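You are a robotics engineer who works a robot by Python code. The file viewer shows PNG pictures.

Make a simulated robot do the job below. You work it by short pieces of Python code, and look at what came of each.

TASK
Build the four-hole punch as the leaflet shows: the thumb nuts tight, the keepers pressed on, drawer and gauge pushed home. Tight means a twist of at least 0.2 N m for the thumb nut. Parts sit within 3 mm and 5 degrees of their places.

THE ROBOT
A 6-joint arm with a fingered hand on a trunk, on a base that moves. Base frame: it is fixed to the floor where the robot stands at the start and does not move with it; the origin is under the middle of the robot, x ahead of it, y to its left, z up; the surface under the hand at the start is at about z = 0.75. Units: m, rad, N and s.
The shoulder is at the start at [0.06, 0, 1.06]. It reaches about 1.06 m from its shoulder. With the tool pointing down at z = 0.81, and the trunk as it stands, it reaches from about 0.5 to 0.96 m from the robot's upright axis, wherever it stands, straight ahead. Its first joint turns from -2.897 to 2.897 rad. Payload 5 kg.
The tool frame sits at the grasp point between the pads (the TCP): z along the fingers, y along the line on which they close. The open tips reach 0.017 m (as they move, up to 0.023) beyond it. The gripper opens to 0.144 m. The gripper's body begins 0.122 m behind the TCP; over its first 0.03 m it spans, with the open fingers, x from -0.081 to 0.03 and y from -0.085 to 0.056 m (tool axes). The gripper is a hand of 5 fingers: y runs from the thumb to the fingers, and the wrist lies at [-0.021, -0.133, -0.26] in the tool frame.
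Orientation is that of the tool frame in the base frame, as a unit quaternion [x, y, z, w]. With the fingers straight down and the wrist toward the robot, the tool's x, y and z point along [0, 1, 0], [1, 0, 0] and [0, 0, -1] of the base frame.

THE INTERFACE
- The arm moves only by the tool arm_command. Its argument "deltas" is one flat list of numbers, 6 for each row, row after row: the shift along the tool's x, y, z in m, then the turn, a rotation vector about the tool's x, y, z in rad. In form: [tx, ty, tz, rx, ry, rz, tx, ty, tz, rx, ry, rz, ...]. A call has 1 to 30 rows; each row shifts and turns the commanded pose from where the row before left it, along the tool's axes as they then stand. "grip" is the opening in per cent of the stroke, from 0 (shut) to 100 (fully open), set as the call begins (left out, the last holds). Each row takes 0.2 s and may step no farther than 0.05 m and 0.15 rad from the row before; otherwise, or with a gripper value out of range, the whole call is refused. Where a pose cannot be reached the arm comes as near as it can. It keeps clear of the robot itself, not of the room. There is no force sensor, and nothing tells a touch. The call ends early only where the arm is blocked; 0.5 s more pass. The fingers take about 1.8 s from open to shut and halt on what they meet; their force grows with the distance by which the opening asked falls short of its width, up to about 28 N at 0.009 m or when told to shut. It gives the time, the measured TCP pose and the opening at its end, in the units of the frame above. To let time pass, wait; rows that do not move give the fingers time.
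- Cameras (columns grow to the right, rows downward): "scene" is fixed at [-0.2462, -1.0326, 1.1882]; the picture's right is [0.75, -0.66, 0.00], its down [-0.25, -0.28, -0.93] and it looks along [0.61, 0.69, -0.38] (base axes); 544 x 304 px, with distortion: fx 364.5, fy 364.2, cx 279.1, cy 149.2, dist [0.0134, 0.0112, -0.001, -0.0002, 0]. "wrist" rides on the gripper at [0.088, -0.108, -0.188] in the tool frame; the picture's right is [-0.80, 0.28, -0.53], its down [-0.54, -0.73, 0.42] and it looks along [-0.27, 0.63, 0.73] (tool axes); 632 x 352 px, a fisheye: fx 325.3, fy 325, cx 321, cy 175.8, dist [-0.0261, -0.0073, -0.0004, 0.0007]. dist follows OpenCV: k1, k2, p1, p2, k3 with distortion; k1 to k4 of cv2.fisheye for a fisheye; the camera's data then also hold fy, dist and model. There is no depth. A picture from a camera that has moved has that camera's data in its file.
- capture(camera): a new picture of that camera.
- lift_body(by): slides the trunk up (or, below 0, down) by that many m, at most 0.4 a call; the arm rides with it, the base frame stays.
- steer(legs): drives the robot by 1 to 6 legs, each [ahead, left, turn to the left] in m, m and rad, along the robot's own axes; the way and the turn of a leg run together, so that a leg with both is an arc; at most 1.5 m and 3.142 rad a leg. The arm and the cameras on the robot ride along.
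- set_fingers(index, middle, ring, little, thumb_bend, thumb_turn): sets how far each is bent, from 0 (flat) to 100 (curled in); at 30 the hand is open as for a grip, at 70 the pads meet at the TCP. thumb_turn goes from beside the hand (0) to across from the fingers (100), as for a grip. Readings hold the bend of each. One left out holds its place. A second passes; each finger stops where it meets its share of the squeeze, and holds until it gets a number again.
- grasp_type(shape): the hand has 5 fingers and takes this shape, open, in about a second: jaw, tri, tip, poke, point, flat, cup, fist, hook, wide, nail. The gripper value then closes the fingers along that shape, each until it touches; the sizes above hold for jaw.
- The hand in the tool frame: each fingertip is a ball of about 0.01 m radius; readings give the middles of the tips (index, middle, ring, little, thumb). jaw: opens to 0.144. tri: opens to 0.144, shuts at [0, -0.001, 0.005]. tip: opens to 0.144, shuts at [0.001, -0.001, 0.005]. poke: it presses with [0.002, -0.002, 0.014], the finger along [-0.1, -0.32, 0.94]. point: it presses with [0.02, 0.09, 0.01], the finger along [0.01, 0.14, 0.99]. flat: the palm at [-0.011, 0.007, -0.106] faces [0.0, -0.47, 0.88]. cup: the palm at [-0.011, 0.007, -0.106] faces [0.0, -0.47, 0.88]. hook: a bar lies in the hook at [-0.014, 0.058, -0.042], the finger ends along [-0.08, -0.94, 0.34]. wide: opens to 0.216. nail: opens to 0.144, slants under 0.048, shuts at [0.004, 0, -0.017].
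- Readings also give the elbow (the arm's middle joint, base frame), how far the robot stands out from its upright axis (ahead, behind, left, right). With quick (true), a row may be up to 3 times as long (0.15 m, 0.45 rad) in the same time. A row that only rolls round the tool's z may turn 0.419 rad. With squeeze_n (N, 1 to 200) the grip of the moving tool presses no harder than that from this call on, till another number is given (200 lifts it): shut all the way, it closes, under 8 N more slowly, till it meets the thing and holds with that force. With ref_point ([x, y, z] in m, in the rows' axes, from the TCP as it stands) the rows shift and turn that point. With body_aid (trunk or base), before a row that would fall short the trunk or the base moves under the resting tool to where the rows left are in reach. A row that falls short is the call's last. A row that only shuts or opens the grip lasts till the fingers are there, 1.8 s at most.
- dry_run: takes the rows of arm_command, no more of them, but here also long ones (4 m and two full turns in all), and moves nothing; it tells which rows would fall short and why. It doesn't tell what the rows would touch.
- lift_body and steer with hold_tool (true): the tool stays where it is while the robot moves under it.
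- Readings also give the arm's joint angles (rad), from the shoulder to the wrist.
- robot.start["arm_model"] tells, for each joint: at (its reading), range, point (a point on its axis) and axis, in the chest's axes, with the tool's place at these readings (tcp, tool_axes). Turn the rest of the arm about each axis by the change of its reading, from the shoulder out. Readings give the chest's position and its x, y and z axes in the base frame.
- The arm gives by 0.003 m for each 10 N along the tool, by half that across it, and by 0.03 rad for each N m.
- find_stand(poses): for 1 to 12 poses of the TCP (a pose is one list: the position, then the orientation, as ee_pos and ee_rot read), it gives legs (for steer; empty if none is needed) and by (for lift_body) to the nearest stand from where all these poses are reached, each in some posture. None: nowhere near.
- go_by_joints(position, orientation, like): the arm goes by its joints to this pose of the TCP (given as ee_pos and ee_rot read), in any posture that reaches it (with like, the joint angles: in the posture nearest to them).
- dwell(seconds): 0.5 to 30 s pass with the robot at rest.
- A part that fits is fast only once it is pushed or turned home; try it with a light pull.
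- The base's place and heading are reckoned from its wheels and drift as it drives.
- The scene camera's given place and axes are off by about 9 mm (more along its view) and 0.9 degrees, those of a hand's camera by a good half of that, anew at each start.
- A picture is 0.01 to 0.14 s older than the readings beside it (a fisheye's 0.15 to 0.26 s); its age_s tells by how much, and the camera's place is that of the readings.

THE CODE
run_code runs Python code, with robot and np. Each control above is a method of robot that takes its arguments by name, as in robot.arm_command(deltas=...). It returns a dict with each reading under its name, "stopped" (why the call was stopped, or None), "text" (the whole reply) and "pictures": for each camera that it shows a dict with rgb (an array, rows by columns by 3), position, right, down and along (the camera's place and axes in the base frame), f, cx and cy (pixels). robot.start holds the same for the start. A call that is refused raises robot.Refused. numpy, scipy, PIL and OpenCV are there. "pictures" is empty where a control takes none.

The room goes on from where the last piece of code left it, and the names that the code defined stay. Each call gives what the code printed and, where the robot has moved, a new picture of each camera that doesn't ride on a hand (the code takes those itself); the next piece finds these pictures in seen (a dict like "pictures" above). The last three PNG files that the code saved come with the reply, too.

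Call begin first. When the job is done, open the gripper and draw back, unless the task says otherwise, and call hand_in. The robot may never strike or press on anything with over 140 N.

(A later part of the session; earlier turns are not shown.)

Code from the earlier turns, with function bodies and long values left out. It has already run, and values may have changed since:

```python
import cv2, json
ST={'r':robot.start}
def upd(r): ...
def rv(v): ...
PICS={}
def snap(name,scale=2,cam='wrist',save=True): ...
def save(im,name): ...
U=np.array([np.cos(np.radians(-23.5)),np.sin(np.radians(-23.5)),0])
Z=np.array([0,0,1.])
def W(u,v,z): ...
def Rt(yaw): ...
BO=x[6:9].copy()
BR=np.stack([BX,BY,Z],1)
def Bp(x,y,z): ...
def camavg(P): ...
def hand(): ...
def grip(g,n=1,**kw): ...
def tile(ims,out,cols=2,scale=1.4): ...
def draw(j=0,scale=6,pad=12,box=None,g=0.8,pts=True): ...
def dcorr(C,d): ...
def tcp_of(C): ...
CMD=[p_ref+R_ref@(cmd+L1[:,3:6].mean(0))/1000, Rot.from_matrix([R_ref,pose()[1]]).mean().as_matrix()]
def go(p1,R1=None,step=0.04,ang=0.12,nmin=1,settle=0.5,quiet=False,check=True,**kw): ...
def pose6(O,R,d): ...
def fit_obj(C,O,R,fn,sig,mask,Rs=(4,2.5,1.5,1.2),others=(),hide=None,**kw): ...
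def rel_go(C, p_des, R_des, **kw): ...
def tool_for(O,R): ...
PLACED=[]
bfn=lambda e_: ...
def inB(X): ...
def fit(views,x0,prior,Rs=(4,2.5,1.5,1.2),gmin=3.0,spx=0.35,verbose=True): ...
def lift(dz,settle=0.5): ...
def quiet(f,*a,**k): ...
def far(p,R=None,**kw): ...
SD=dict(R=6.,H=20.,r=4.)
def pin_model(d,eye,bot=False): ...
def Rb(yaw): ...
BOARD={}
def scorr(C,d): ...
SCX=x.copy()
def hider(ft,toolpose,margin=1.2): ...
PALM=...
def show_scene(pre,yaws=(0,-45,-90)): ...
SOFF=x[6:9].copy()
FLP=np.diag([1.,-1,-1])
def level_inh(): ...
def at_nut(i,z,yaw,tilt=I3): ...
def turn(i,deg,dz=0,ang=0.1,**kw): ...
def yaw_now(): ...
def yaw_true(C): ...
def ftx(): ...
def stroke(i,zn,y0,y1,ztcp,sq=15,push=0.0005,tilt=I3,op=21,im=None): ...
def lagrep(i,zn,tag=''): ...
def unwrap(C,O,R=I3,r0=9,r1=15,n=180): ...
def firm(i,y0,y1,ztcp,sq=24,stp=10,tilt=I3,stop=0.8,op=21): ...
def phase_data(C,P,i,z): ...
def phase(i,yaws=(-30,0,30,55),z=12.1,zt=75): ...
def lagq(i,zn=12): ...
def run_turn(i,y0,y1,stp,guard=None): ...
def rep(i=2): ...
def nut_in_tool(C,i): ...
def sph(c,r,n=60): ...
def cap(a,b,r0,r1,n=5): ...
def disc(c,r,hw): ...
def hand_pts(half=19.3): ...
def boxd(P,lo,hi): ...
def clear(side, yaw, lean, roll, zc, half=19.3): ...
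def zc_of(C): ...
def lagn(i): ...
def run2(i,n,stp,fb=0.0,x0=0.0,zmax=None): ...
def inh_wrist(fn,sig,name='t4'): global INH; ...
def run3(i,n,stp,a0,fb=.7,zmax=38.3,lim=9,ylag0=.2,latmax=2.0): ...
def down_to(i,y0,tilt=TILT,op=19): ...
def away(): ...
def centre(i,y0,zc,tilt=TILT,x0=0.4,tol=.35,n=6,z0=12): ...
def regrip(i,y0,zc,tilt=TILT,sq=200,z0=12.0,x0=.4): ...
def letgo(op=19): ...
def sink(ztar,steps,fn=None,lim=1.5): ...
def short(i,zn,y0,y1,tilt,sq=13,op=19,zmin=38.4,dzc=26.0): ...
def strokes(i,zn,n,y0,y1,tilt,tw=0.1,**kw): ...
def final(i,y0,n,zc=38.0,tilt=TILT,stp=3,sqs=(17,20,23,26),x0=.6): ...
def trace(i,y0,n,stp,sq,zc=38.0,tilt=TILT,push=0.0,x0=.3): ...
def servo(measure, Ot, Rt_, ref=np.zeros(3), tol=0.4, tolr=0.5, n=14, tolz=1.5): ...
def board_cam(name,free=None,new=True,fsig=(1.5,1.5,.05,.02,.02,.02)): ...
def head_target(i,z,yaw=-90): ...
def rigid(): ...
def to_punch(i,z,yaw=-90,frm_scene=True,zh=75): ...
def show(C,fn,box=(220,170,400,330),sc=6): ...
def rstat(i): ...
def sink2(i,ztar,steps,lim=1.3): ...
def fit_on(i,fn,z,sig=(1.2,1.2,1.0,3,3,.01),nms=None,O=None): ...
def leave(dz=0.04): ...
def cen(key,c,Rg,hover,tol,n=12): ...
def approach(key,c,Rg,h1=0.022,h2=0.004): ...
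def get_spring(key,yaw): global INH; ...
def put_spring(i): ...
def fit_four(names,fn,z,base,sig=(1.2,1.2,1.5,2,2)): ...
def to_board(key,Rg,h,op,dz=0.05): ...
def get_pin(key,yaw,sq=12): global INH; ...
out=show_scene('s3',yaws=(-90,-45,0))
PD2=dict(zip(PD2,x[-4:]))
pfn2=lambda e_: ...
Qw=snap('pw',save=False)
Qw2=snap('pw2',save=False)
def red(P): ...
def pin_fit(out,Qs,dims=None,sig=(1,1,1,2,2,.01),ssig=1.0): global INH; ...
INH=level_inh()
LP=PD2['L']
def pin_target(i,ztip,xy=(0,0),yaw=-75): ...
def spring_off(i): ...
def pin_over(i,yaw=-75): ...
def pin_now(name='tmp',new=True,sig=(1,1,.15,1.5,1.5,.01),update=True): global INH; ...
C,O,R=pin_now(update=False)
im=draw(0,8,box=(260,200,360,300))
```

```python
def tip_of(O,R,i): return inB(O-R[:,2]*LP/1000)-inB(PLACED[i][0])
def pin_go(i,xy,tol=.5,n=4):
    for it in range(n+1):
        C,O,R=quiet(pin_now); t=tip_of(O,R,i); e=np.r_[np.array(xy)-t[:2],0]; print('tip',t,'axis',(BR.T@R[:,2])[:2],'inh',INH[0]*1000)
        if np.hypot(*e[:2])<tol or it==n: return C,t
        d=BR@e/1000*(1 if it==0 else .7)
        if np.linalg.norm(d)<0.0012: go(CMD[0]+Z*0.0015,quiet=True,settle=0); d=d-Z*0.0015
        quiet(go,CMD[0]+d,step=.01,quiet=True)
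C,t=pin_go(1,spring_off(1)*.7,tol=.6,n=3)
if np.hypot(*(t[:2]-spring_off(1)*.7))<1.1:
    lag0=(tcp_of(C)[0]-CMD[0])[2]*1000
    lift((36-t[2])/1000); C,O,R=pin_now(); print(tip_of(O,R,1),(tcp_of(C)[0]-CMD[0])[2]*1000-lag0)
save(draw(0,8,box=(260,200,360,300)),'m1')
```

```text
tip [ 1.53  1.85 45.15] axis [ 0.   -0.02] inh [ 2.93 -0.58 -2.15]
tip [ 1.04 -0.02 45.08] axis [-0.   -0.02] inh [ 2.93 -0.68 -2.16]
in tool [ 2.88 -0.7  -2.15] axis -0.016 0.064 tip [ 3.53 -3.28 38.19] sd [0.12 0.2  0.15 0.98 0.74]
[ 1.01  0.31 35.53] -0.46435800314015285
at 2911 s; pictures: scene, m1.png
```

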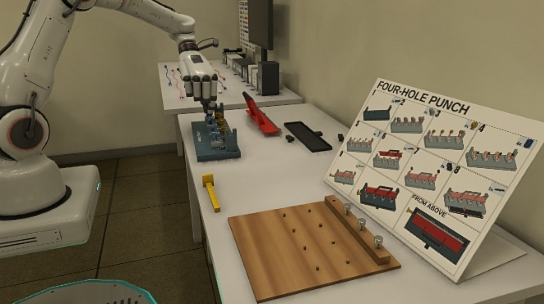

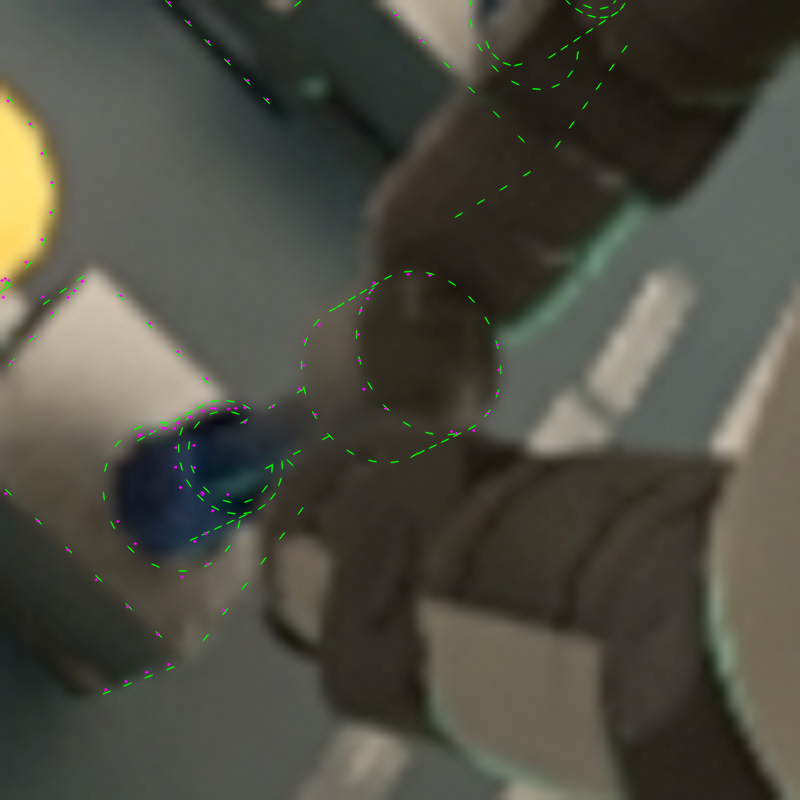

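```python
pin_now.__defaults__=('tmp',True,(.7,.7,.15,.2,.2,.01),True)
lift(-0.008); C,t=pin_go(1,(0,0),tol=.4,n=5)
def pin_down(i,ztar,step,lim=1.2):
    C,O,R=quiet(pin_now); t=tip_of(O,R,i); lag0=(tcp_of(C)[0]-CMD[0])[2]*1000
    while t[2]>ztar+.4:
        lift(-min(step,t[2]-ztar)/1000); C,O,R=quiet(pin_now); t=tip_of(O,R,i); lag=(tcp_of(C)[0]-CMD[0])[2]*1000-lag0
        print('tip',t,'lag %.2f'%lag,'inh',INH[0]*1000,(np.array(ST['r']['fingertips'])[[0,4]]*1000).ravel())
        if lag>lim: print('resist'); return False
    return True
ok=pin_down(1,19,2.2); save(draw(0,8,box=(260,200,360,300)),'m1')
```

```text
tip [ 1.49 -0.65 27.91] axis [-0.01 -0.03] inh [ 2.93 -0.66 -2.15]
tip [ 0.36  1.   27.88] axis [-0.01 -0.03] inh [ 2.97 -0.85 -2.16]
go err [3.  1.3 1.4] [ 0.4   0.03 -0.15]
tip [ 0.18  0.22 27.2 ] axis [-0.01 -0.02] inh [ 2.91 -0.82 -2.16]
tip [ 0.08 -0.63 25.23] lag 0.23 inh [ 2.97 -0.66 -2.16] [  1.   13.8   6.5   0.3 -18.5   3.5]
tip [ 0.05 -0.26 23.18] lag 0.37 inh [ 3.02 -0.72 -2.18] [  1.   13.8   6.5   0.3 -18.5   3.5]
tip [ 0.08 -0.13 20.94] lag 0.34 inh [ 2.98 -0.69 -2.18] [  1.   13.8   6.5   0.3 -18.5   3.5]
tip [ 0.25  0.07 18.49] lag -0.18 inh [ 2.95 -0.65 -2.18] [  1.   13.8   6.5   0.3 -18.5   3.5]
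at 2920 s; pictures: scene, m1.png
```

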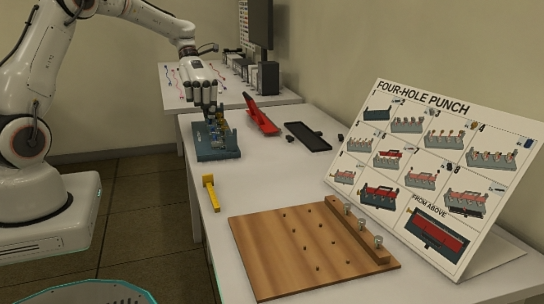

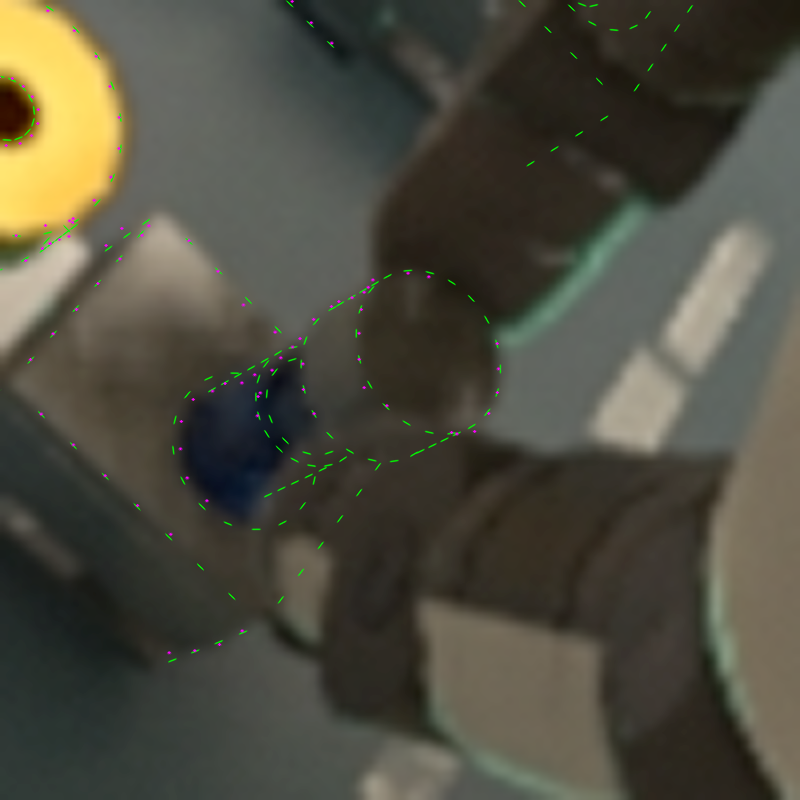

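```python
ok=pin_down(1,10.3,2.8); im0=draw(0,8,box=(270,200,370,310))
def pin_release(i):
    grip(15); upd(robot.dwell(seconds=.7)); snap('sa',save=False); lift(0.025); snap('sb',save=False)
    O2,R2=fit_on(i,pfn2,50.3,sig=(.5,.5,2,1,1,.01),nms=['sa','sb']); tile([im0,draw(0,8,box=(270,200,370,310)),draw(1,8,box=(240,215,340,325))],'m3',cols=3,scale=.8); return O2,R2
O2,R2=pin_release(1)
```

```text
tip [ 0.81 -0.04 16.38] lag 0.70 inh [ 3.   -0.63 -2.19] [  1.   13.8   6.5   0.3 -18.5   3.5]
tip [ 0.05  0.4  13.27] lag 0.37 inh [ 2.99 -0.8  -2.2 ] [  1.   13.8   6.5   0.3 -18.5   3.5]
tip [ 0.62 -0.23 10.62] lag 0.53 inh [ 3.   -0.79 -2.2 ] [  1.   13.8   6.5   0.3 -18.5   3.5]
part at [ 0.53 -0.18 52.14] tilt [-0.12  0.04] sd [0.16 0.37 0.57 0.91 0.82]
at 2927 s; pictures: scene, m3.png
```

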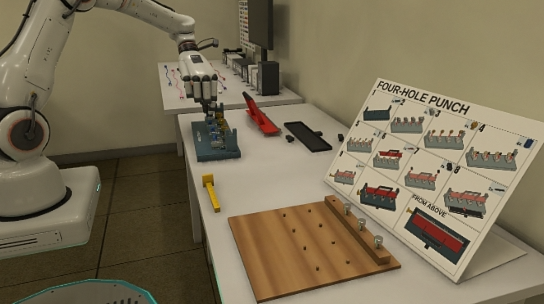

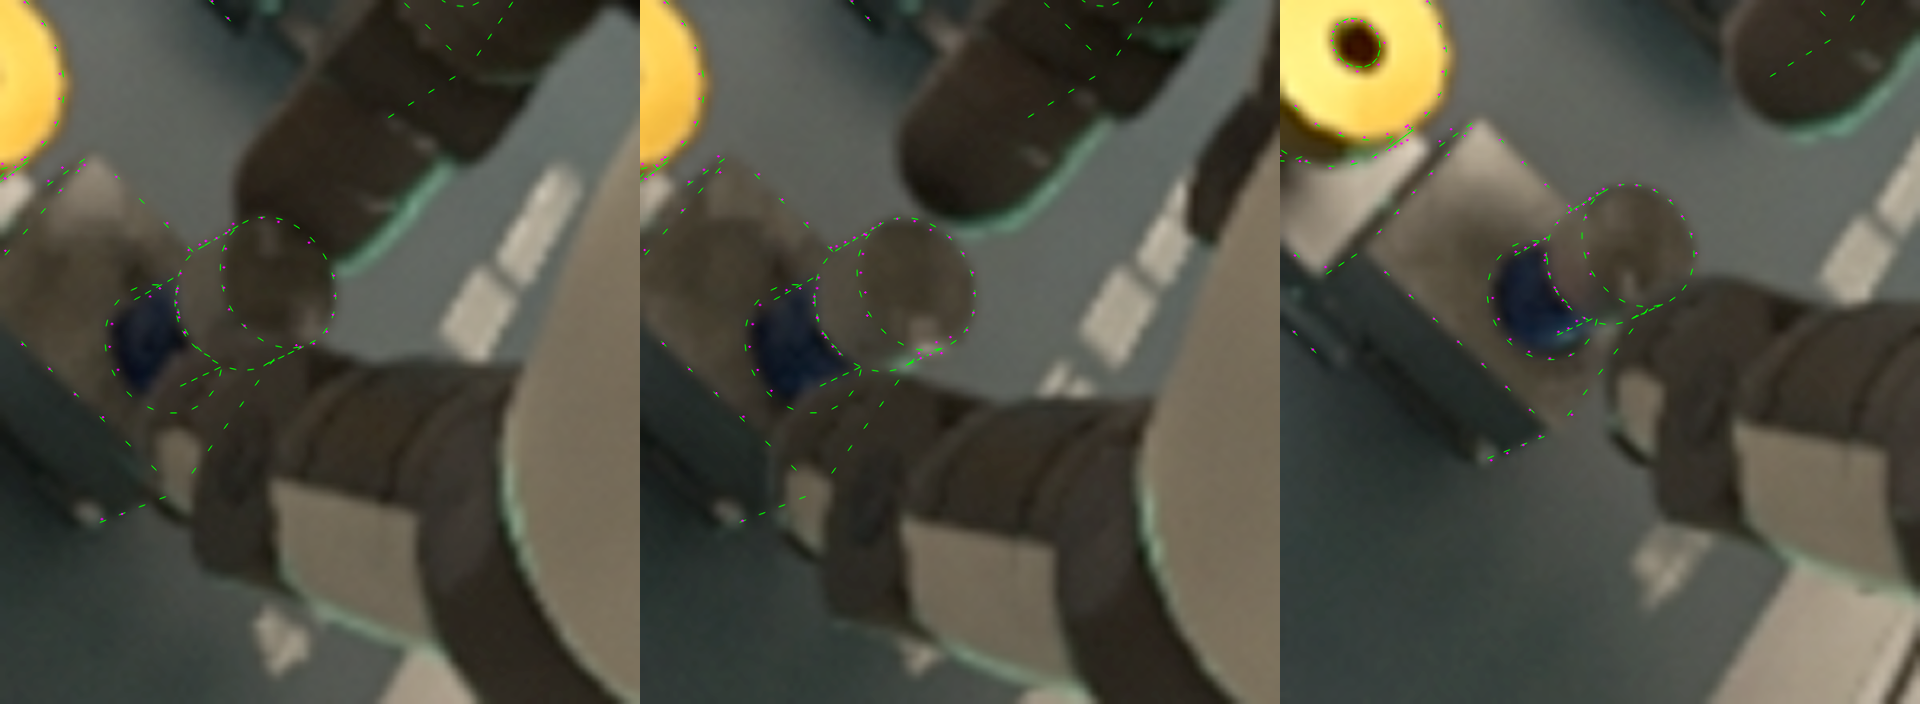

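```python
PINS={1:(PLACED[1][0]+BR[:,2]*.0515,BR,pfn2)}; PLACED.append(PINS[1]); leave()
def get_pin(key,yaw,sq=9):
    global INH,out
    to_board(key,Rt(yaw),-0.008,15,dz=0.03)
    INH=approach(key,(0.1,-0.5,-1.8),Rt(yaw),h1=0.022,h2=0.005); im0=draw(0,8,box=(260,200,370,310))
    grip(0,squeeze_n=sq); upd(robot.dwell(seconds=.5)); hand(); P=snap('t3',save=False)
    tile([im0,cv2.resize(P['rgb'][200:310,260:370],None,fx=8,fy=8,interpolation=cv2.INTER_CUBIC)],'m1',scale=.7); del BOARD[key]
    lift(0.032); leave(0.03); far(CMD[0]+Z*0.04-U*0.06,quiet=True); far(W(0.34,-0.6,0.98),Rt(-30),quiet=True)
    out=show_scene('s3',yaws=(-45,0)); far(W(0.34,-0.6,0.98),Rt(-40),quiet=True); far(W(0.42,-0.22,0.93),Rt(-55),quiet=True); Qw=snap('pw',save=False)
    pin_fit(out,[Qw],sig=(1.2,1.2,1,2.5,2.5,.01)); INH=level_inh()
far(Bp(0,0,170),Rb(-50),quiet=True); get_pin('P3',-40)
```

```text
go err [3.1 3.7 0.5] [ 0.11  0.03 -0.37]
d [-1.5  -3.05 -8.57] [-0.03  0.09 -0.24]
d [-0.71  0.7   1.05] [-0.02  0.07 -0.21]
d [-0.06  0.73  1.03] [-0.02  0.04 -0.23]
d [-0.13  0.4  -0.14] [-0.01  0.08 -0.2 ]
fit n [77] med|r| [0.48]
cam [1.12 0.42 0.62 0.02 0.01 0.04] [0.13 0.12 0.43] obj [-0.16 -0.26  0.  ]
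before [-0.03 -1.28 -1.09]
tip 0.0083 [66.0, 100.0, 100.0, 100.0, 66.0, 100.0] [[0.6, 13.4, 5.9], [-12.2, -4.4, -82.2], [-35.6, -9.5, -92.2], [-51.8, -8.5, -99.6], [0.1, -18.4, 4.0]]
go err [ 0.2 -3.1  2. ] [ 0.22  0.07 -0.03]
go err [ 4.7 -1.2 -1.2] [-0.01  0.11 -0.14]
fit n [20, 37, 32] med|r| [0.27, 0.18, 0.21]
in tool [ 0.02 -0.5  -2.1 ] axis 0.0058 0.0466 sd [0.13 0.4  0.57 0.29 0.26 0.01] scene off [-0.98  1.57  1.98] tip [-0.22 -2.38 38.29]
at 2966 s; pictures: scene, m1.png, m2.png
```

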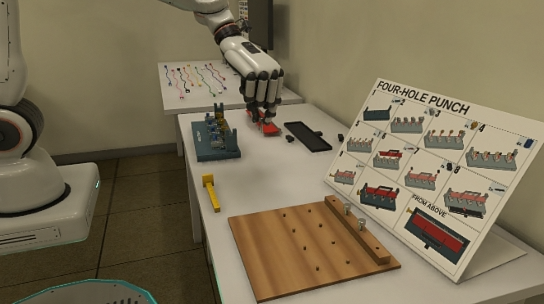

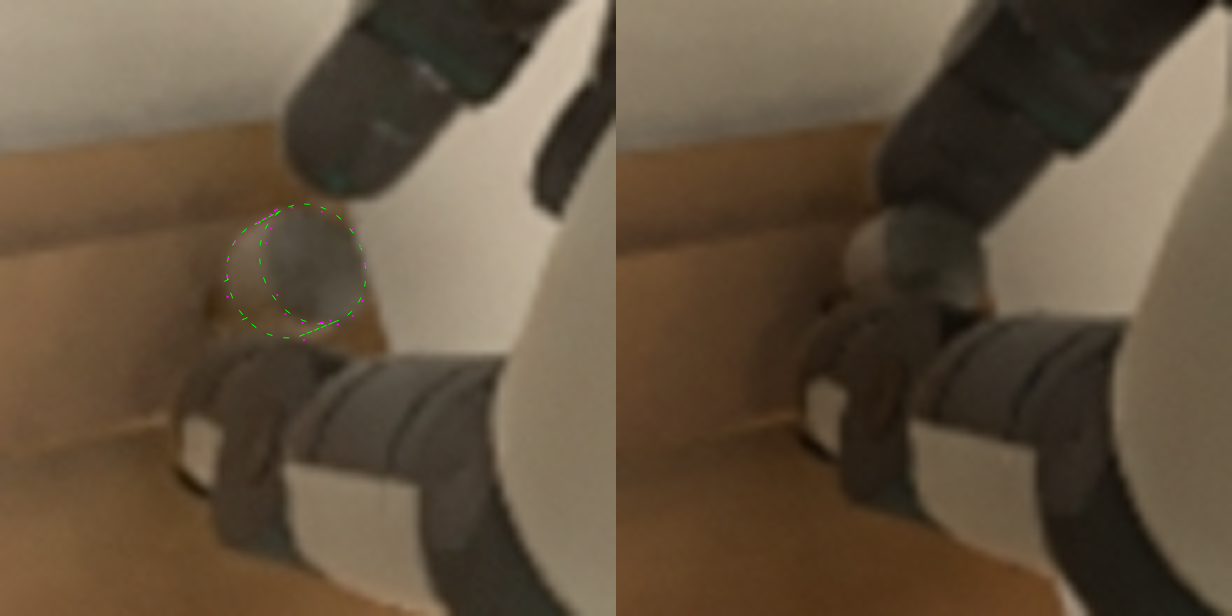

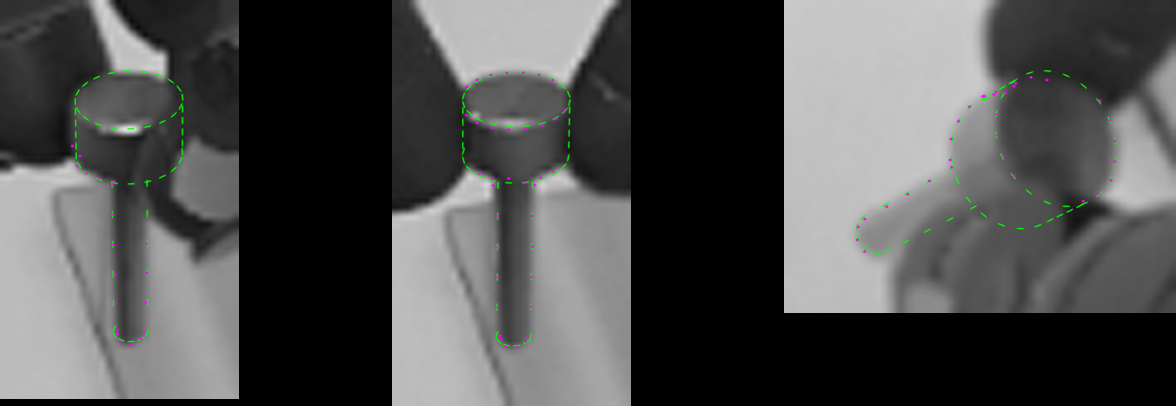

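```python
def put_pin(i,yaw=-75):
    global im0
    so=spring_off(i)*.6; print('spring off',so)
    p,R=tool_for(*pin_target(i,85,so,yaw)); far(np.r_[p[:2],0.93],R,quiet=True); far(p,R,quiet=True)
    C,O,Rr=rigid(); p,R=tool_for(*pin_target(i,50,so,yaw)); quiet(rel_go,C,p,R,step=.015)
    pin_now.__defaults__=('tmp',True,(1,1,.15,1.0,1.0,.01),True); C,O,R=pin_now(); pin_now.__defaults__=('tmp',True,(.7,.7,.15,.3,.3,.01),True)
    p,R=tool_for(*pin_target(i,46,so,yaw)); quiet(rel_go,C,p,R,step=.015)
    C,t=pin_go(i,so,tol=.6,n=8); ima=draw(0,8,box=(260,200,360,310))
    if np.hypot(*(t[:2]-so))>.9: save(ima,'m3'); raise RuntimeError('not over the spring')
    pin_now.__defaults__=('tmp',True,(.7,.7,.15,.15,.15,.01),True)
    if not pin_down(i,40,3.5) or not pin_down(i,27.5,7): save(draw(0,8,box=(260,200,360,310)),'m3'); raise RuntimeError('resist in the spring')
    C,t=pin_go(i,(0,0),tol=.4,n=8)
    if not pin_down(i,19,2.5) or not pin_down(i,10.6,3): save(draw(0,8,box=(260,200,360,310)),'m3'); raise RuntimeError('resist in the hole')
    im0=ima; O2,R2=pin_release(i); PINS[i]=(PLACED[i][0]+BR[:,2]*.0515,BR,pfn2); PLACED.append(PINS[i]); leave()
put_pin(0)
```

```text
spring off [ 0.34 -0.24]
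in tool [ 0.25 -0.32 -2.1 ] axis 0.003 0.053 tip [ 0.14 -2.47 38.27] sd [0.13 0.2  0.15 0.46 0.39]
tip [ 1.32 -0.29 46.13] axis [-0. -0.] inh [ 0.36 -0.08 -2.1 ]
tip [-0.87 -0.21 45.78] axis [-0. -0.] inh [ 0.29 -0.23 -2.11]
tip [ 0.07 -0.98 44.75] axis [-0. -0.] inh [ 0.24 -0.34 -2.12]
tip [ 0.32  0.5  45.66] axis [-0. -0.] inh [ 0.24 -0.42 -2.12]
tip [-0.71  0.02 45.61] axis [ 0. -0.] inh [ 0.27 -0.2  -2.12]
tip [ 0.06 -0.92 45.16] axis [ 0. -0.] inh [ 0.28 -0.24 -2.13]
tip [ 1.02 -0.38 46.75] axis [ 0. -0.] inh [ 0.34 -0.17 -2.13]
tip [ 0.45  0.11 45.53] axis [ 0.   -0.01] inh [ 0.3  -0.3  -2.14]
tip [ 0.01  0.35 42.01] lag -0.04 inh [ 0.38 -0.07 -2.14] [  0.6  13.4   5.9   0.1 -18.4   4. ]
tip [ 0.53  0.45 39.86] lag -0.17 inh [ 0.37 -0.12 -2.15] [  0.6  13.4   5.9   0.1 -18.4   4. ]
tip [ 0.92  0.17 32.85] lag -0.01 inh [ 0.43 -0.15 -2.15] [  0.6  13.4   5.9   0.1 -18.4   4. ]
tip [ 0.12  0.35 27.8 ] lag 0.29 inh [ 0.3  -0.34 -2.16] [  0.6  13.4   5.9   0.1 -18.4   4. ]
tip [ 0.11  0.4  27.81] axis [ 0.   -0.01] inh [ 0.29 -0.38 -2.16]
tip [-0.12  0.61 27.34] axis [ 0.   -0.01] inh [ 0.28 -0.46 -2.17]
tip [-0.23 -0.12 28.27] axis [ 0.   -0.01] inh [ 0.31 -0.32 -2.17]
tip [-0.52  0.02 25.34] lag -0.41 inh [ 0.32 -0.43 -2.18] [  0.6  13.4   5.9   0.1 -18.4   4. ]
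tip [-0.17 -0.44 22.54] lag -0.70 inh [ 0.3  -0.42 -2.18] [  0.6  13.4   5.9   0.1 -18.4   4. ]
tip [-0.33 -0.1  20.06] lag -0.69 inh [ 0.26 -0.45 -2.19] [  0.6  13.4   5.9   0.1 -18.4   4. ]
tip [-0.57 -0.05 18.88] lag -0.82 inh [ 0.35 -0.32 -2.19] [  0.6  13.4   5.9   0.1 -18.4   4. ]
tip [-0.05  0.09 15.72] lag -0.13 inh [ 0.27 -0.44 -2.21] [  0.6  13.4   5.9   0.1 -18.4   4. ]
tip [-0.23 -0.7  13.23] lag 0.38 inh [ 0.36 -0.42 -2.21] [  0.6  13.4   5.9   0.1 -18.4   4. ]
tip [-0.09 -0.34 10.66] lag 0.43 inh [ 0.4  -0.42 -2.22] [  0.6  13.4   5.9   0.1 -18.4   4. ]
part at [ 0.25 -0.03 51.37] tilt [0.3  0.79] sd [0.16 0.39 0.57 0.84 0.77]
at 3007 s; pictures: scene, m3.png
```

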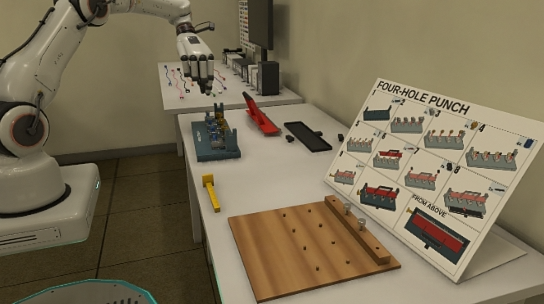

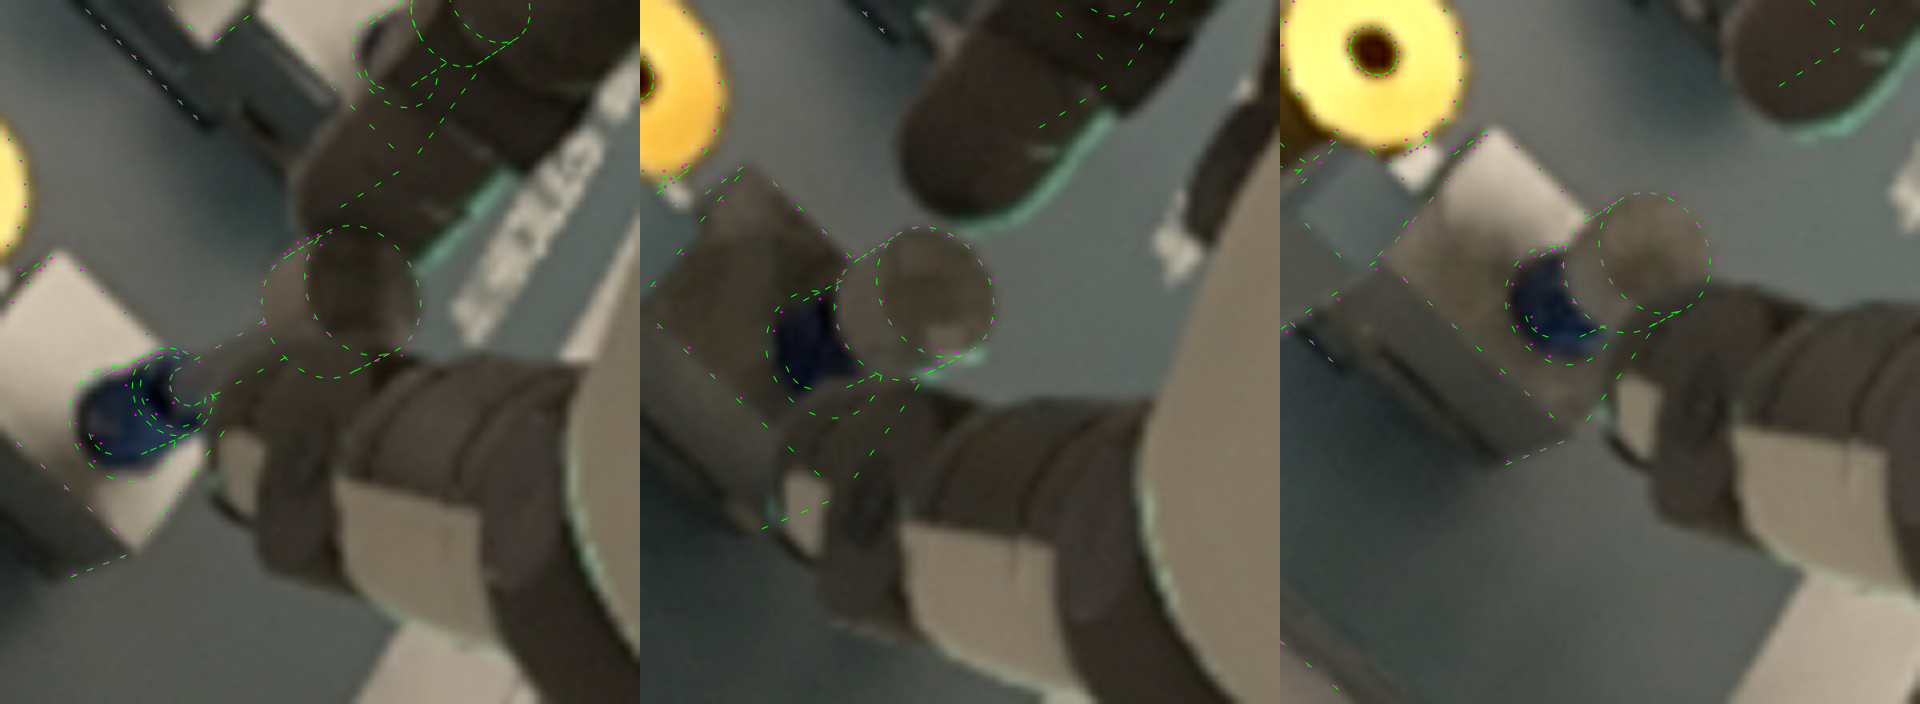

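```python
far(Bp(0,50,175),Rb(-50),quiet=True); get_pin('P2',-45)
```

```text
go err [ 1.6 -2.3 -4.4] [-0.09 -0.13  0.06]
d [-0.38 -0.28 -5.48] [ 0.15  0.11 -0.07]
d [ 0.53 -1.11 -2.33] [ 0.09  0.08 -0.08]
d [-1.02  0.09 -0.33] [ 0.08  0.13 -0.05]
d [ 2.39  0.12 -1.13] [ 0.12  0.09 -0.08]
d [0.56 2.05 0.63] [ 0.13  0.04 -0.1 ]
d [-1.78 -3.57 -0.55] [ 0.13  0.11 -0.09]
d [1.48 0.37 0.68] [ 0.09  0.07 -0.07]
d [-2.37  0.79 -0.76] [ 0.11  0.06 -0.1 ]
d [-0.55  0.34 -1.08] [ 0.12  0.11 -0.11]
d [ 1.41 -0.88  0.69] [-0.07 -0.1  -0.07]
d [1.09 0.17 0.7 ] [-0.04 -0.06 -0.08]
d [-1.83  1.58  1.33] [-0.05 -0.05 -0.08]
d [0.41 0.4  1.07] [-0.04 -0.08 -0.07]
go err [-2.5  1.3  3.2] [0.16 0.23 0.02]
d [ 2.82 -0.42 -3.62] [-0.03 -0.12 -0.08]
d [-3.1  -0.61  3.25] [-0.04 -0.13 -0.05]
d [ 0.96 -1.88 -1.04] [-0.05 -0.11 -0.08]
d [1.53 0.27 0.11] [-0.06 -0.11 -0.13]
d [-0.7   1.    0.25] [-0.04 -0.12 -0.11]
d [-1.1   1.25 -0.21] [-0.11 -0.08 -0.08]
d [1.5  0.19 0.01] [-0.06 -0.09 -0.05]
d [ 0.96 -0.12 -0.66] [-0.07 -0.1  -0.05]
fit n [54] med|r| [0.36]
cam [ 1.3  -0.5  -1.39 -0.    0.01 -0.01] [0.17 0.34 0.92] obj [-0.42  0.32  0.  ]
before [ 0.39 -2.05 -3.16]
tip 0.0129 [66.0, 100.0, 100.0, 100.0, 67.0, 100.0] [[2.0, 16.1, 6.2], [-11.8, -4.4, -81.2], [-35.1, -8.4, -92.3], [-52.5, -9.3, -99.5], [0.6, -16.5, 4.0]]
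fit n [19, 39, 26] med|r| [0.27, 0.26, 0.19]
in tool [ 0.83  0.52 -3.85] axis -0.0062 0.0383 sd [0.14 0.41 0.57 0.29 0.29 0.01] scene off [-0.61  1.    1.62] tip [ 1.08 -1.02 36.55]
at 3064 s; pictures: scene, m1.png, m2.png
```

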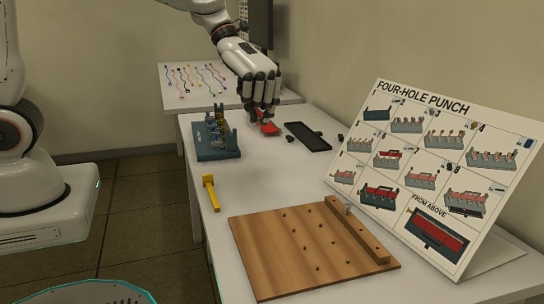

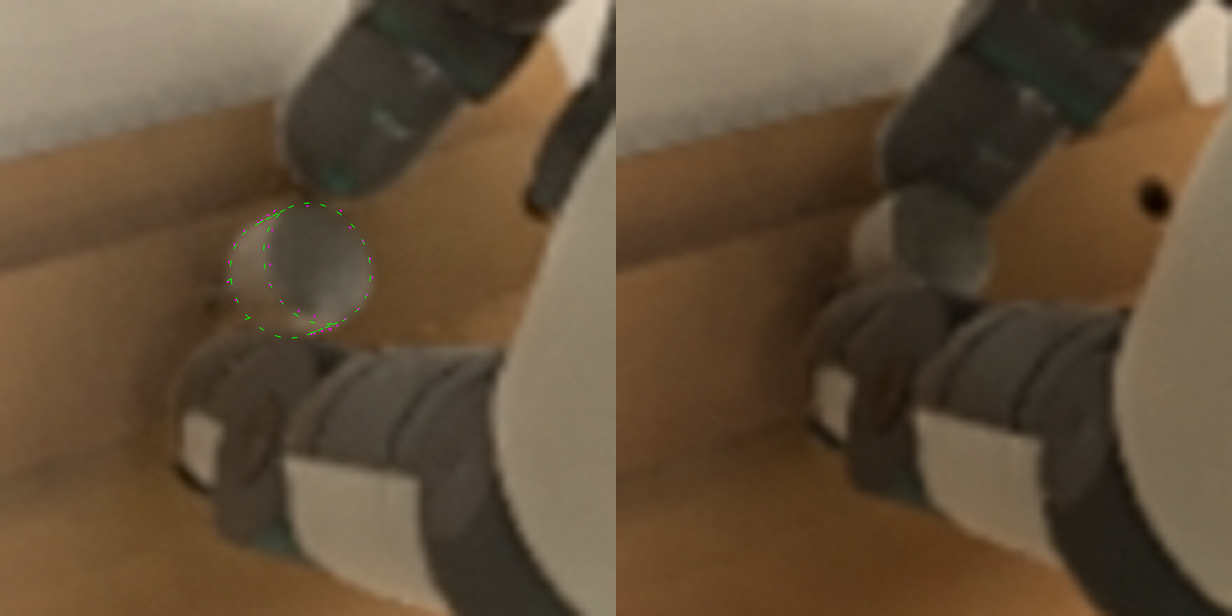

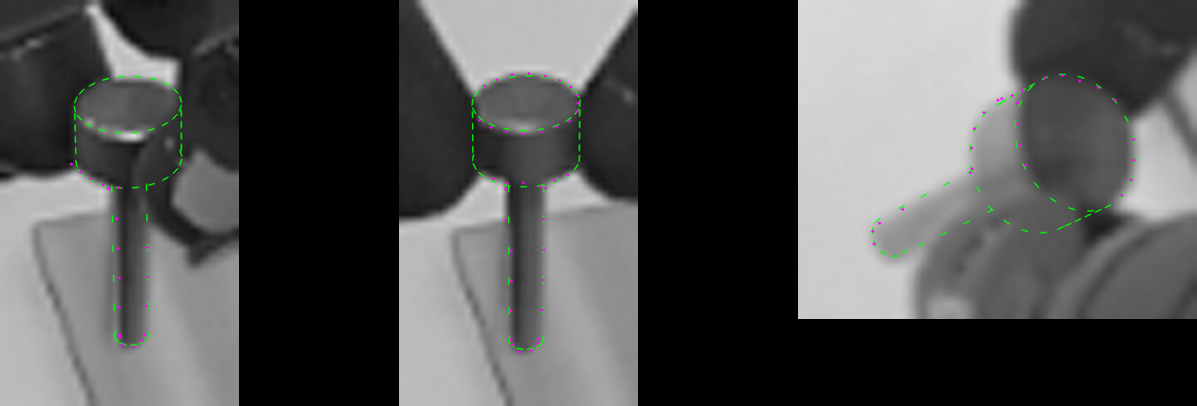

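```python
put_pin(2)
```

```text
spring off [0.79 0.1 ]
go err [ 0.1 -3.4  1.8] [ 0.09  0.09 -0.35]
in tool [ 1.12  0.5  -3.85] axis -0.007 0.051 tip [ 1.41 -1.54 36.52] sd [0.13 0.21 0.15 0.43 0.29]
tip [ 0.35 -0.35 46.75] axis [ 0. -0.] inh [ 1.63  0.54 -3.84]
tip [ 1.64  0.67 46.97] axis [ 0. -0.] inh [ 1.66  0.59 -3.83]
tip [ 1.01 -0.98 47.14] axis [-0. -0.] inh [ 1.68  0.54 -3.83]
tip [ 1.22  0.31 47.34] axis [-0.   -0.01] inh [ 1.7   0.55 -3.83]
tip [ 1.13 -0.48 43.28] lag -0.52 inh [ 1.8   0.56 -3.82] [  2.2  15.8   5.    1.  -16.6   4.3]
tip [ 0.95 -0.27 40.22] lag -0.30 inh [ 1.7   0.64 -3.82] [  2.2  15.8   5.    1.  -16.6   4.3]
tip [ 0.6   0.08 33.41] lag 0.20 inh [ 1.54  0.51 -3.81] [  2.2  15.8   5.    1.  -16.6   4.3]
tip [ 1.26  0.21 28.04] lag 0.75 inh [ 1.74  0.61 -3.8 ] [  2.2  15.8   5.    1.  -16.6   4.3]
tip [ 0.73  0.28 26.65] lag -0.09 inh [ 1.77  0.58 -3.79] [  2.2  15.8   5.    1.  -16.6   4.3]
tip [ 0.56  0.3  26.65] axis [-0.   -0.01] inh [ 1.59  0.52 -3.79]
tip [ 0.9  -0.76 27.53] axis [-0.   -0.01] inh [ 1.85  0.69 -3.78]
tip [-0.19  0.76 27.28] axis [-0.   -0.01] inh [ 1.87  0.63 -3.78]
tip [ 0.26 -0.88 27.37] axis [-0.   -0.01] inh [ 1.69  0.63 -3.77]
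tip [-0.31  0.18 27.89] axis [-0.   -0.01] inh [ 1.76  0.62 -3.77]
tip [ 0.1   0.28 26.22] lag 0.84 inh [ 1.68  0.59 -3.76] [  2.2  15.8   5.    1.  -16.6   4.3]
tip [ 0.29  0.08 23.1 ] lag 0.23 inh [ 1.76  0.58 -3.76] [  2.2  15.8   5.    1.  -16.6   4.3]
tip [ 0.14  0.25 20.31] lag -0.05 inh [ 1.71  0.63 -3.75] [  2.2  15.8   5.    1.  -16.6   4.3]
tip [ 0.04  0.3  19.36] lag 0.32 inh [ 1.78  0.62 -3.75] [  2.2  15.8   5.    1.  -16.6   4.3]
tip [ 1.04 -0.38 16.05] lag -0.34 inh [ 2.22  1.31 -3.72] [  1.7  15.7   5.3   1.6 -16.3   4. ]
tip [ 0.22 -0.08 13.2 ] lag -0.18 inh [ 2.    1.14 -3.73] [  1.7  15.7   5.3   1.5 -16.5   3.8]
tip [-0.23 -0.17 10.91] lag 0.10 inh [ 1.52  1.24 -3.73] [  1.7  15.7   5.3   1.5 -16.5   3.8]
part at [-0.17  0.39 52.21] tilt [0.88 0.03] sd [0.16 0.37 0.55 0.81 0.73]
at 3103 s; pictures: scene, m3.png
```

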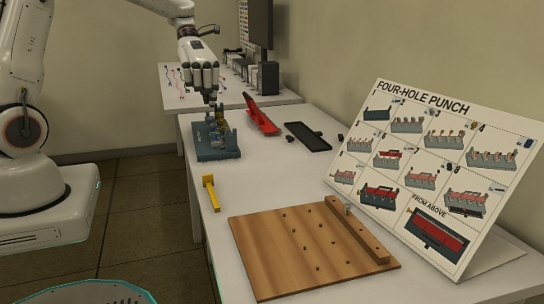

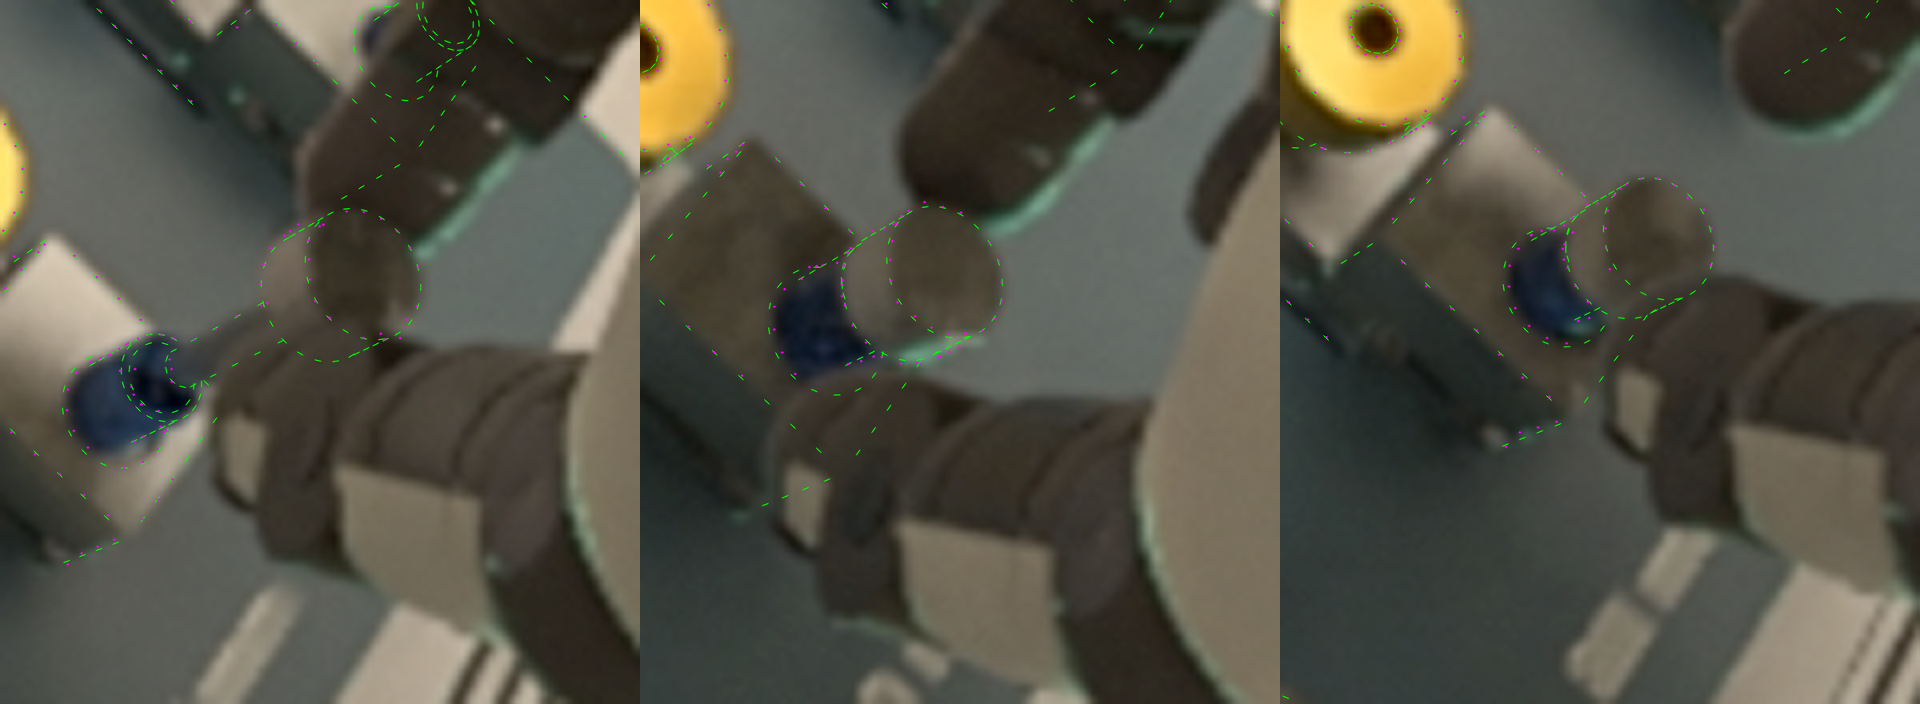

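```python
_bc=board_cam
def board_cam(name,free=None,new=True,fsig=(2,2,.05,.02,.02,.02)):
    P=snap(name,save=False) if new else PICS[name]; C=dcorr(camavg(P),np.array([1.2,0,-.3,0,0,0])); O,R,fn=BOARD[free]
    O2,R2,x,sd=fit_obj(C,O,R,fn,fsig,PALM,hide=hider(P['rd']['fingertips'],tcp_of)); print('obj',x[:3]); return C,O2,R2
far(Bp(0,-60,175),Rb(-50),quiet=True); get_pin('P1',-55)
```

```text
go err [-3.9 -0.9  1.9] [0.   0.   0.09]
d [-2.23  0.95 -8.03] [0.18 0.11 0.35]
d [ 0.2  -0.99  0.63] [-0.22 -0.3  -0.26]
go err [2.7 3.4 1. ] [0.1  0.22 0.11]
d [-1.91 -1.16 -0.47] [ 0.04 -0.02 -0.26]
d [ 1.37 -0.63 -1.15] [ 0.08  0.03 -0.23]
d [-0.49  0.38  0.33] [ 0.02  0.03 -0.33]
d [-0.22  1.01  1.16] [ 0.07 -0.02 -0.24]
d [-0.65 -0.95 -0.61] [ 0.13  0.03 -0.3 ]
d [-0.07 -0.27 -1.91] [ 0.03  0.03 -0.23]
fit n [32] med|r| [0.26]
obj [-2.04  0.14  0.  ]
before [-0.05 -0.92 -2.56]
tip 0.0122 [67.0, 100.0, 100.0, 100.0, 67.0, 100.0] [[1.3, 15.4, 4.6], [-11.9, -5.5, -80.8], [-35.2, -9.0, -91.0], [-52.2, -9.7, -98.5], [0.7, -16.6, 4.3]]
go err [-0.4  0.2 -3.8] [-0.05 -0.15 -0.1 ]
fit n [18, 35, 30] med|r| [0.15, 0.21, 0.19]
in tool [ 0.76  0.14 -2.98] axis -0.0008 0.0401 sd [0.2  0.38 0.57 0.29 0.24 0.01] scene off [-1.06  1.07  2.17] tip [ 0.79 -1.48 37.42]
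at 3143 s; pictures: scene, m1.png, m2.png
```

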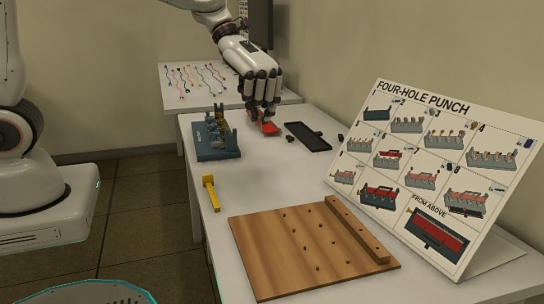

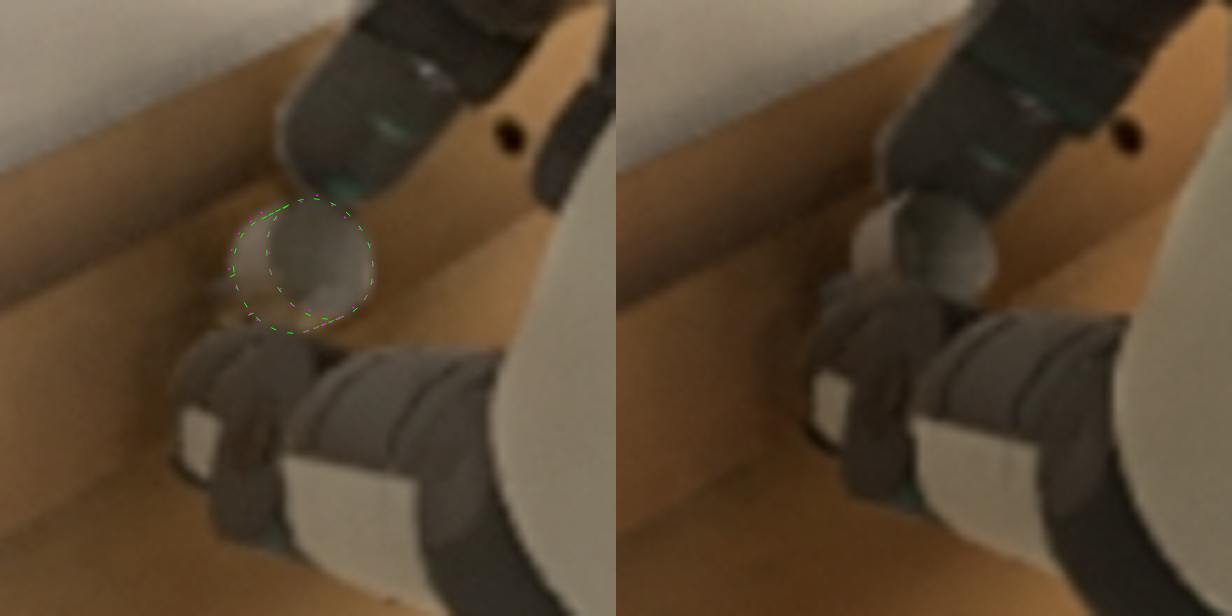

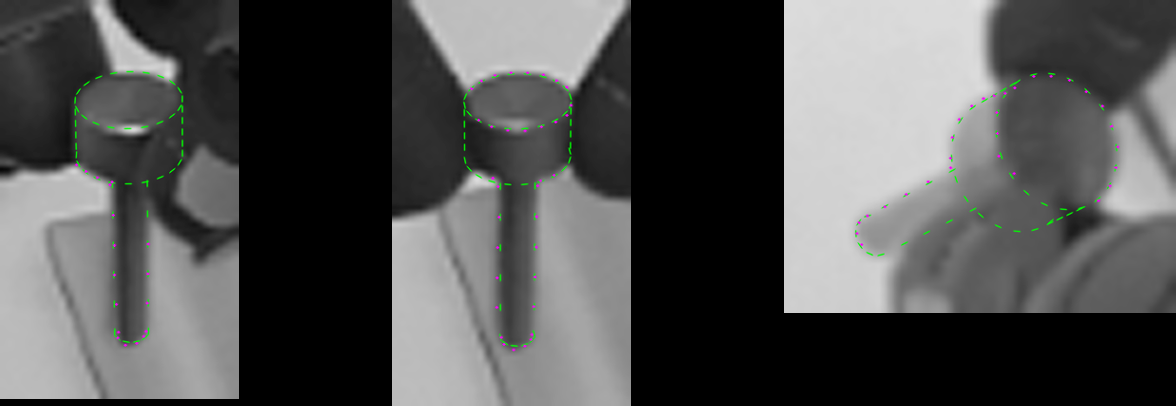

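```python
put_pin(3,yaw=-82)
names=[]
for k,(x,y,z,yw) in enumerate([(20,-140,115,-45),(0,-150,115,0),(0,-40,115,0),(10,50,115,-30),(0,60,115,-80),(0,-60,115,-90)]):
    far(Bp(x,y,z),Rb(yw),quiet=True); snap('hv%d'%k,save=False); names.append('hv%d'%k)
PN=fit_four(names,pfn2,51.5,PLACED[:12],sig=(.7,.7,2,1,1))
tile([draw(1,4,box=(10,50,300,290)),draw(4,4,box=(180,60,380,350))],'m1',scale=.8)
```

```text
spring off [0.39 0.43]
in tool [ 0.55  0.36 -2.99] axis -0.007 0.045 tip [ 0.83 -1.44 37.4 ] sd [0.12 0.18 0.15 0.45 0.38]
tip [ 0.66  0.77 45.71] axis [-0.  0.] inh [ 0.55  0.48 -3.  ]
tip [ 1.17  0.96 43.03] lag 0.79 inh [ 0.6   0.35 -3.03] [  1.9  15.    5.3   0.6 -16.4   3.9]
tip [ 1.29  0.93 39.33] lag 0.10 inh [ 0.65  0.44 -3.05] [  1.9  15.    5.3   0.6 -16.4   3.9]
tip [ 1.03  0.87 32.05] lag -0.29 inh [ 0.69  0.57 -3.07] [  1.9  15.    5.3   0.6 -16.4   3.9]
tip [ 1.41  0.82 28.09] lag 0.29 inh [ 0.74  0.59 -3.07] [  1.9  15.    5.3   0.6 -16.4   3.9]
tip [ 1.22  0.3  27.66] lag 0.45 inh [ 0.75  0.68 -3.07] [  1.9  15.    5.3   0.6 -16.4   3.9]
tip [ 1.22  0.35 27.7 ] axis [-0.  0.] inh [ 0.75  0.64 -3.08]
tip [-0.23  1.5  27.62] axis [-0.    0.01] inh [ 1.   -0.05 -3.08]
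go err [ 1.6 -3.7 -2.1] [-0.22 -0.27 -0.04]
tip [ 0.08 -0.48 26.87] axis [-0.  0.] inh [ 1.03 -0.11 -3.09]
go err [ 1.4 -3.3 -2.8] [-0.24 -0.38  0.08]
tip [-1.12 -1.54 27.44] axis [-0.  0.] inh [ 0.9   0.48 -3.09]
tip [ 0.67 -0.02 27.51] axis [-0.  0.] inh [ 0.86  0.56 -3.1 ]
go err [ 4.  -4.2 -2.4] [-0.22 -0.27  0.07]
tip [-0.02 -0.22 27.87] axis [-0.    0.01] inh [ 0.83  0.57 -3.11]
tip [ 0.16  0.44 25.14] lag -0.21 inh [ 0.92 -0.   -3.14] [  1.9  15.    5.3   0.9 -16.7   4.5]
tip [-0.64  0.91 23.17] lag 0.32 inh [ 0.79 -0.3  -3.15] [  1.9  15.    5.3   0.9 -16.7   4.5]
tip [-0.03  0.68 19.76] lag -0.60 inh [ 0.79 -0.14 -3.16] [  1.9  15.    5.3   0.9 -16.7   4.5]
tip [ 0.14  0.41 19.78] lag 0.16 inh [ 0.95  0.15 -3.16] [  1.9  15.    5.3   0.9 -16.7   4.5]
tip [-0.27 -0.06 18.77] lag -0.10 inh [ 1.03  0.72 -3.16] [  0.4  14.7   5.1  -0.2 -17.3   4.4]
tip [-0.17 -0.37 15.87] lag 0.09 inh [ 0.68  0.62 -3.18] [  0.4  14.7   5.1  -0.2 -17.3   4.4]
tip [-0.29 -0.34 12.42] lag -0.36 inh [ 0.75  0.68 -3.18] [  0.4  14.7   5.1  -0.2 -17.3   4.4]
tip [-0.11 -0.18 10.59] lag -0.37 inh [ 0.59  0.49 -3.2 ] [  0.4  14.7   5.1  -0.2 -17.3   4.4]
part at [ 0.    0.06 51.49] tilt [-0.08  0.09] sd [0.2  0.37 0.59 0.83 0.76]
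fit n [493, 835, 615, 512, 809, 463] med|r| [0.23, 0.2, 0.2, 0.21, 0.25, 0.21]
0 [ 0.21  0.1  51.7 ] axis [-0.04 -0.01] sd [0.07 0.06 0.13 0.59 0.61]
1 [ 0.5  -0.2  51.92] axis [-0.01 -0.  ] sd [0.06 0.06 0.12 0.58 0.56]
2 [ 0.07 -0.21 51.45] axis [-0.02 -0.  ] sd [0.07 0.07 0.15 0.62 0.61]
3 [-0.23  0.23 51.63] axis [-0.   -0.02] sd [0.07 0.1  0.18 0.68 0.64]
at 3189 s; pictures: scene, m3.png, m1.png
```

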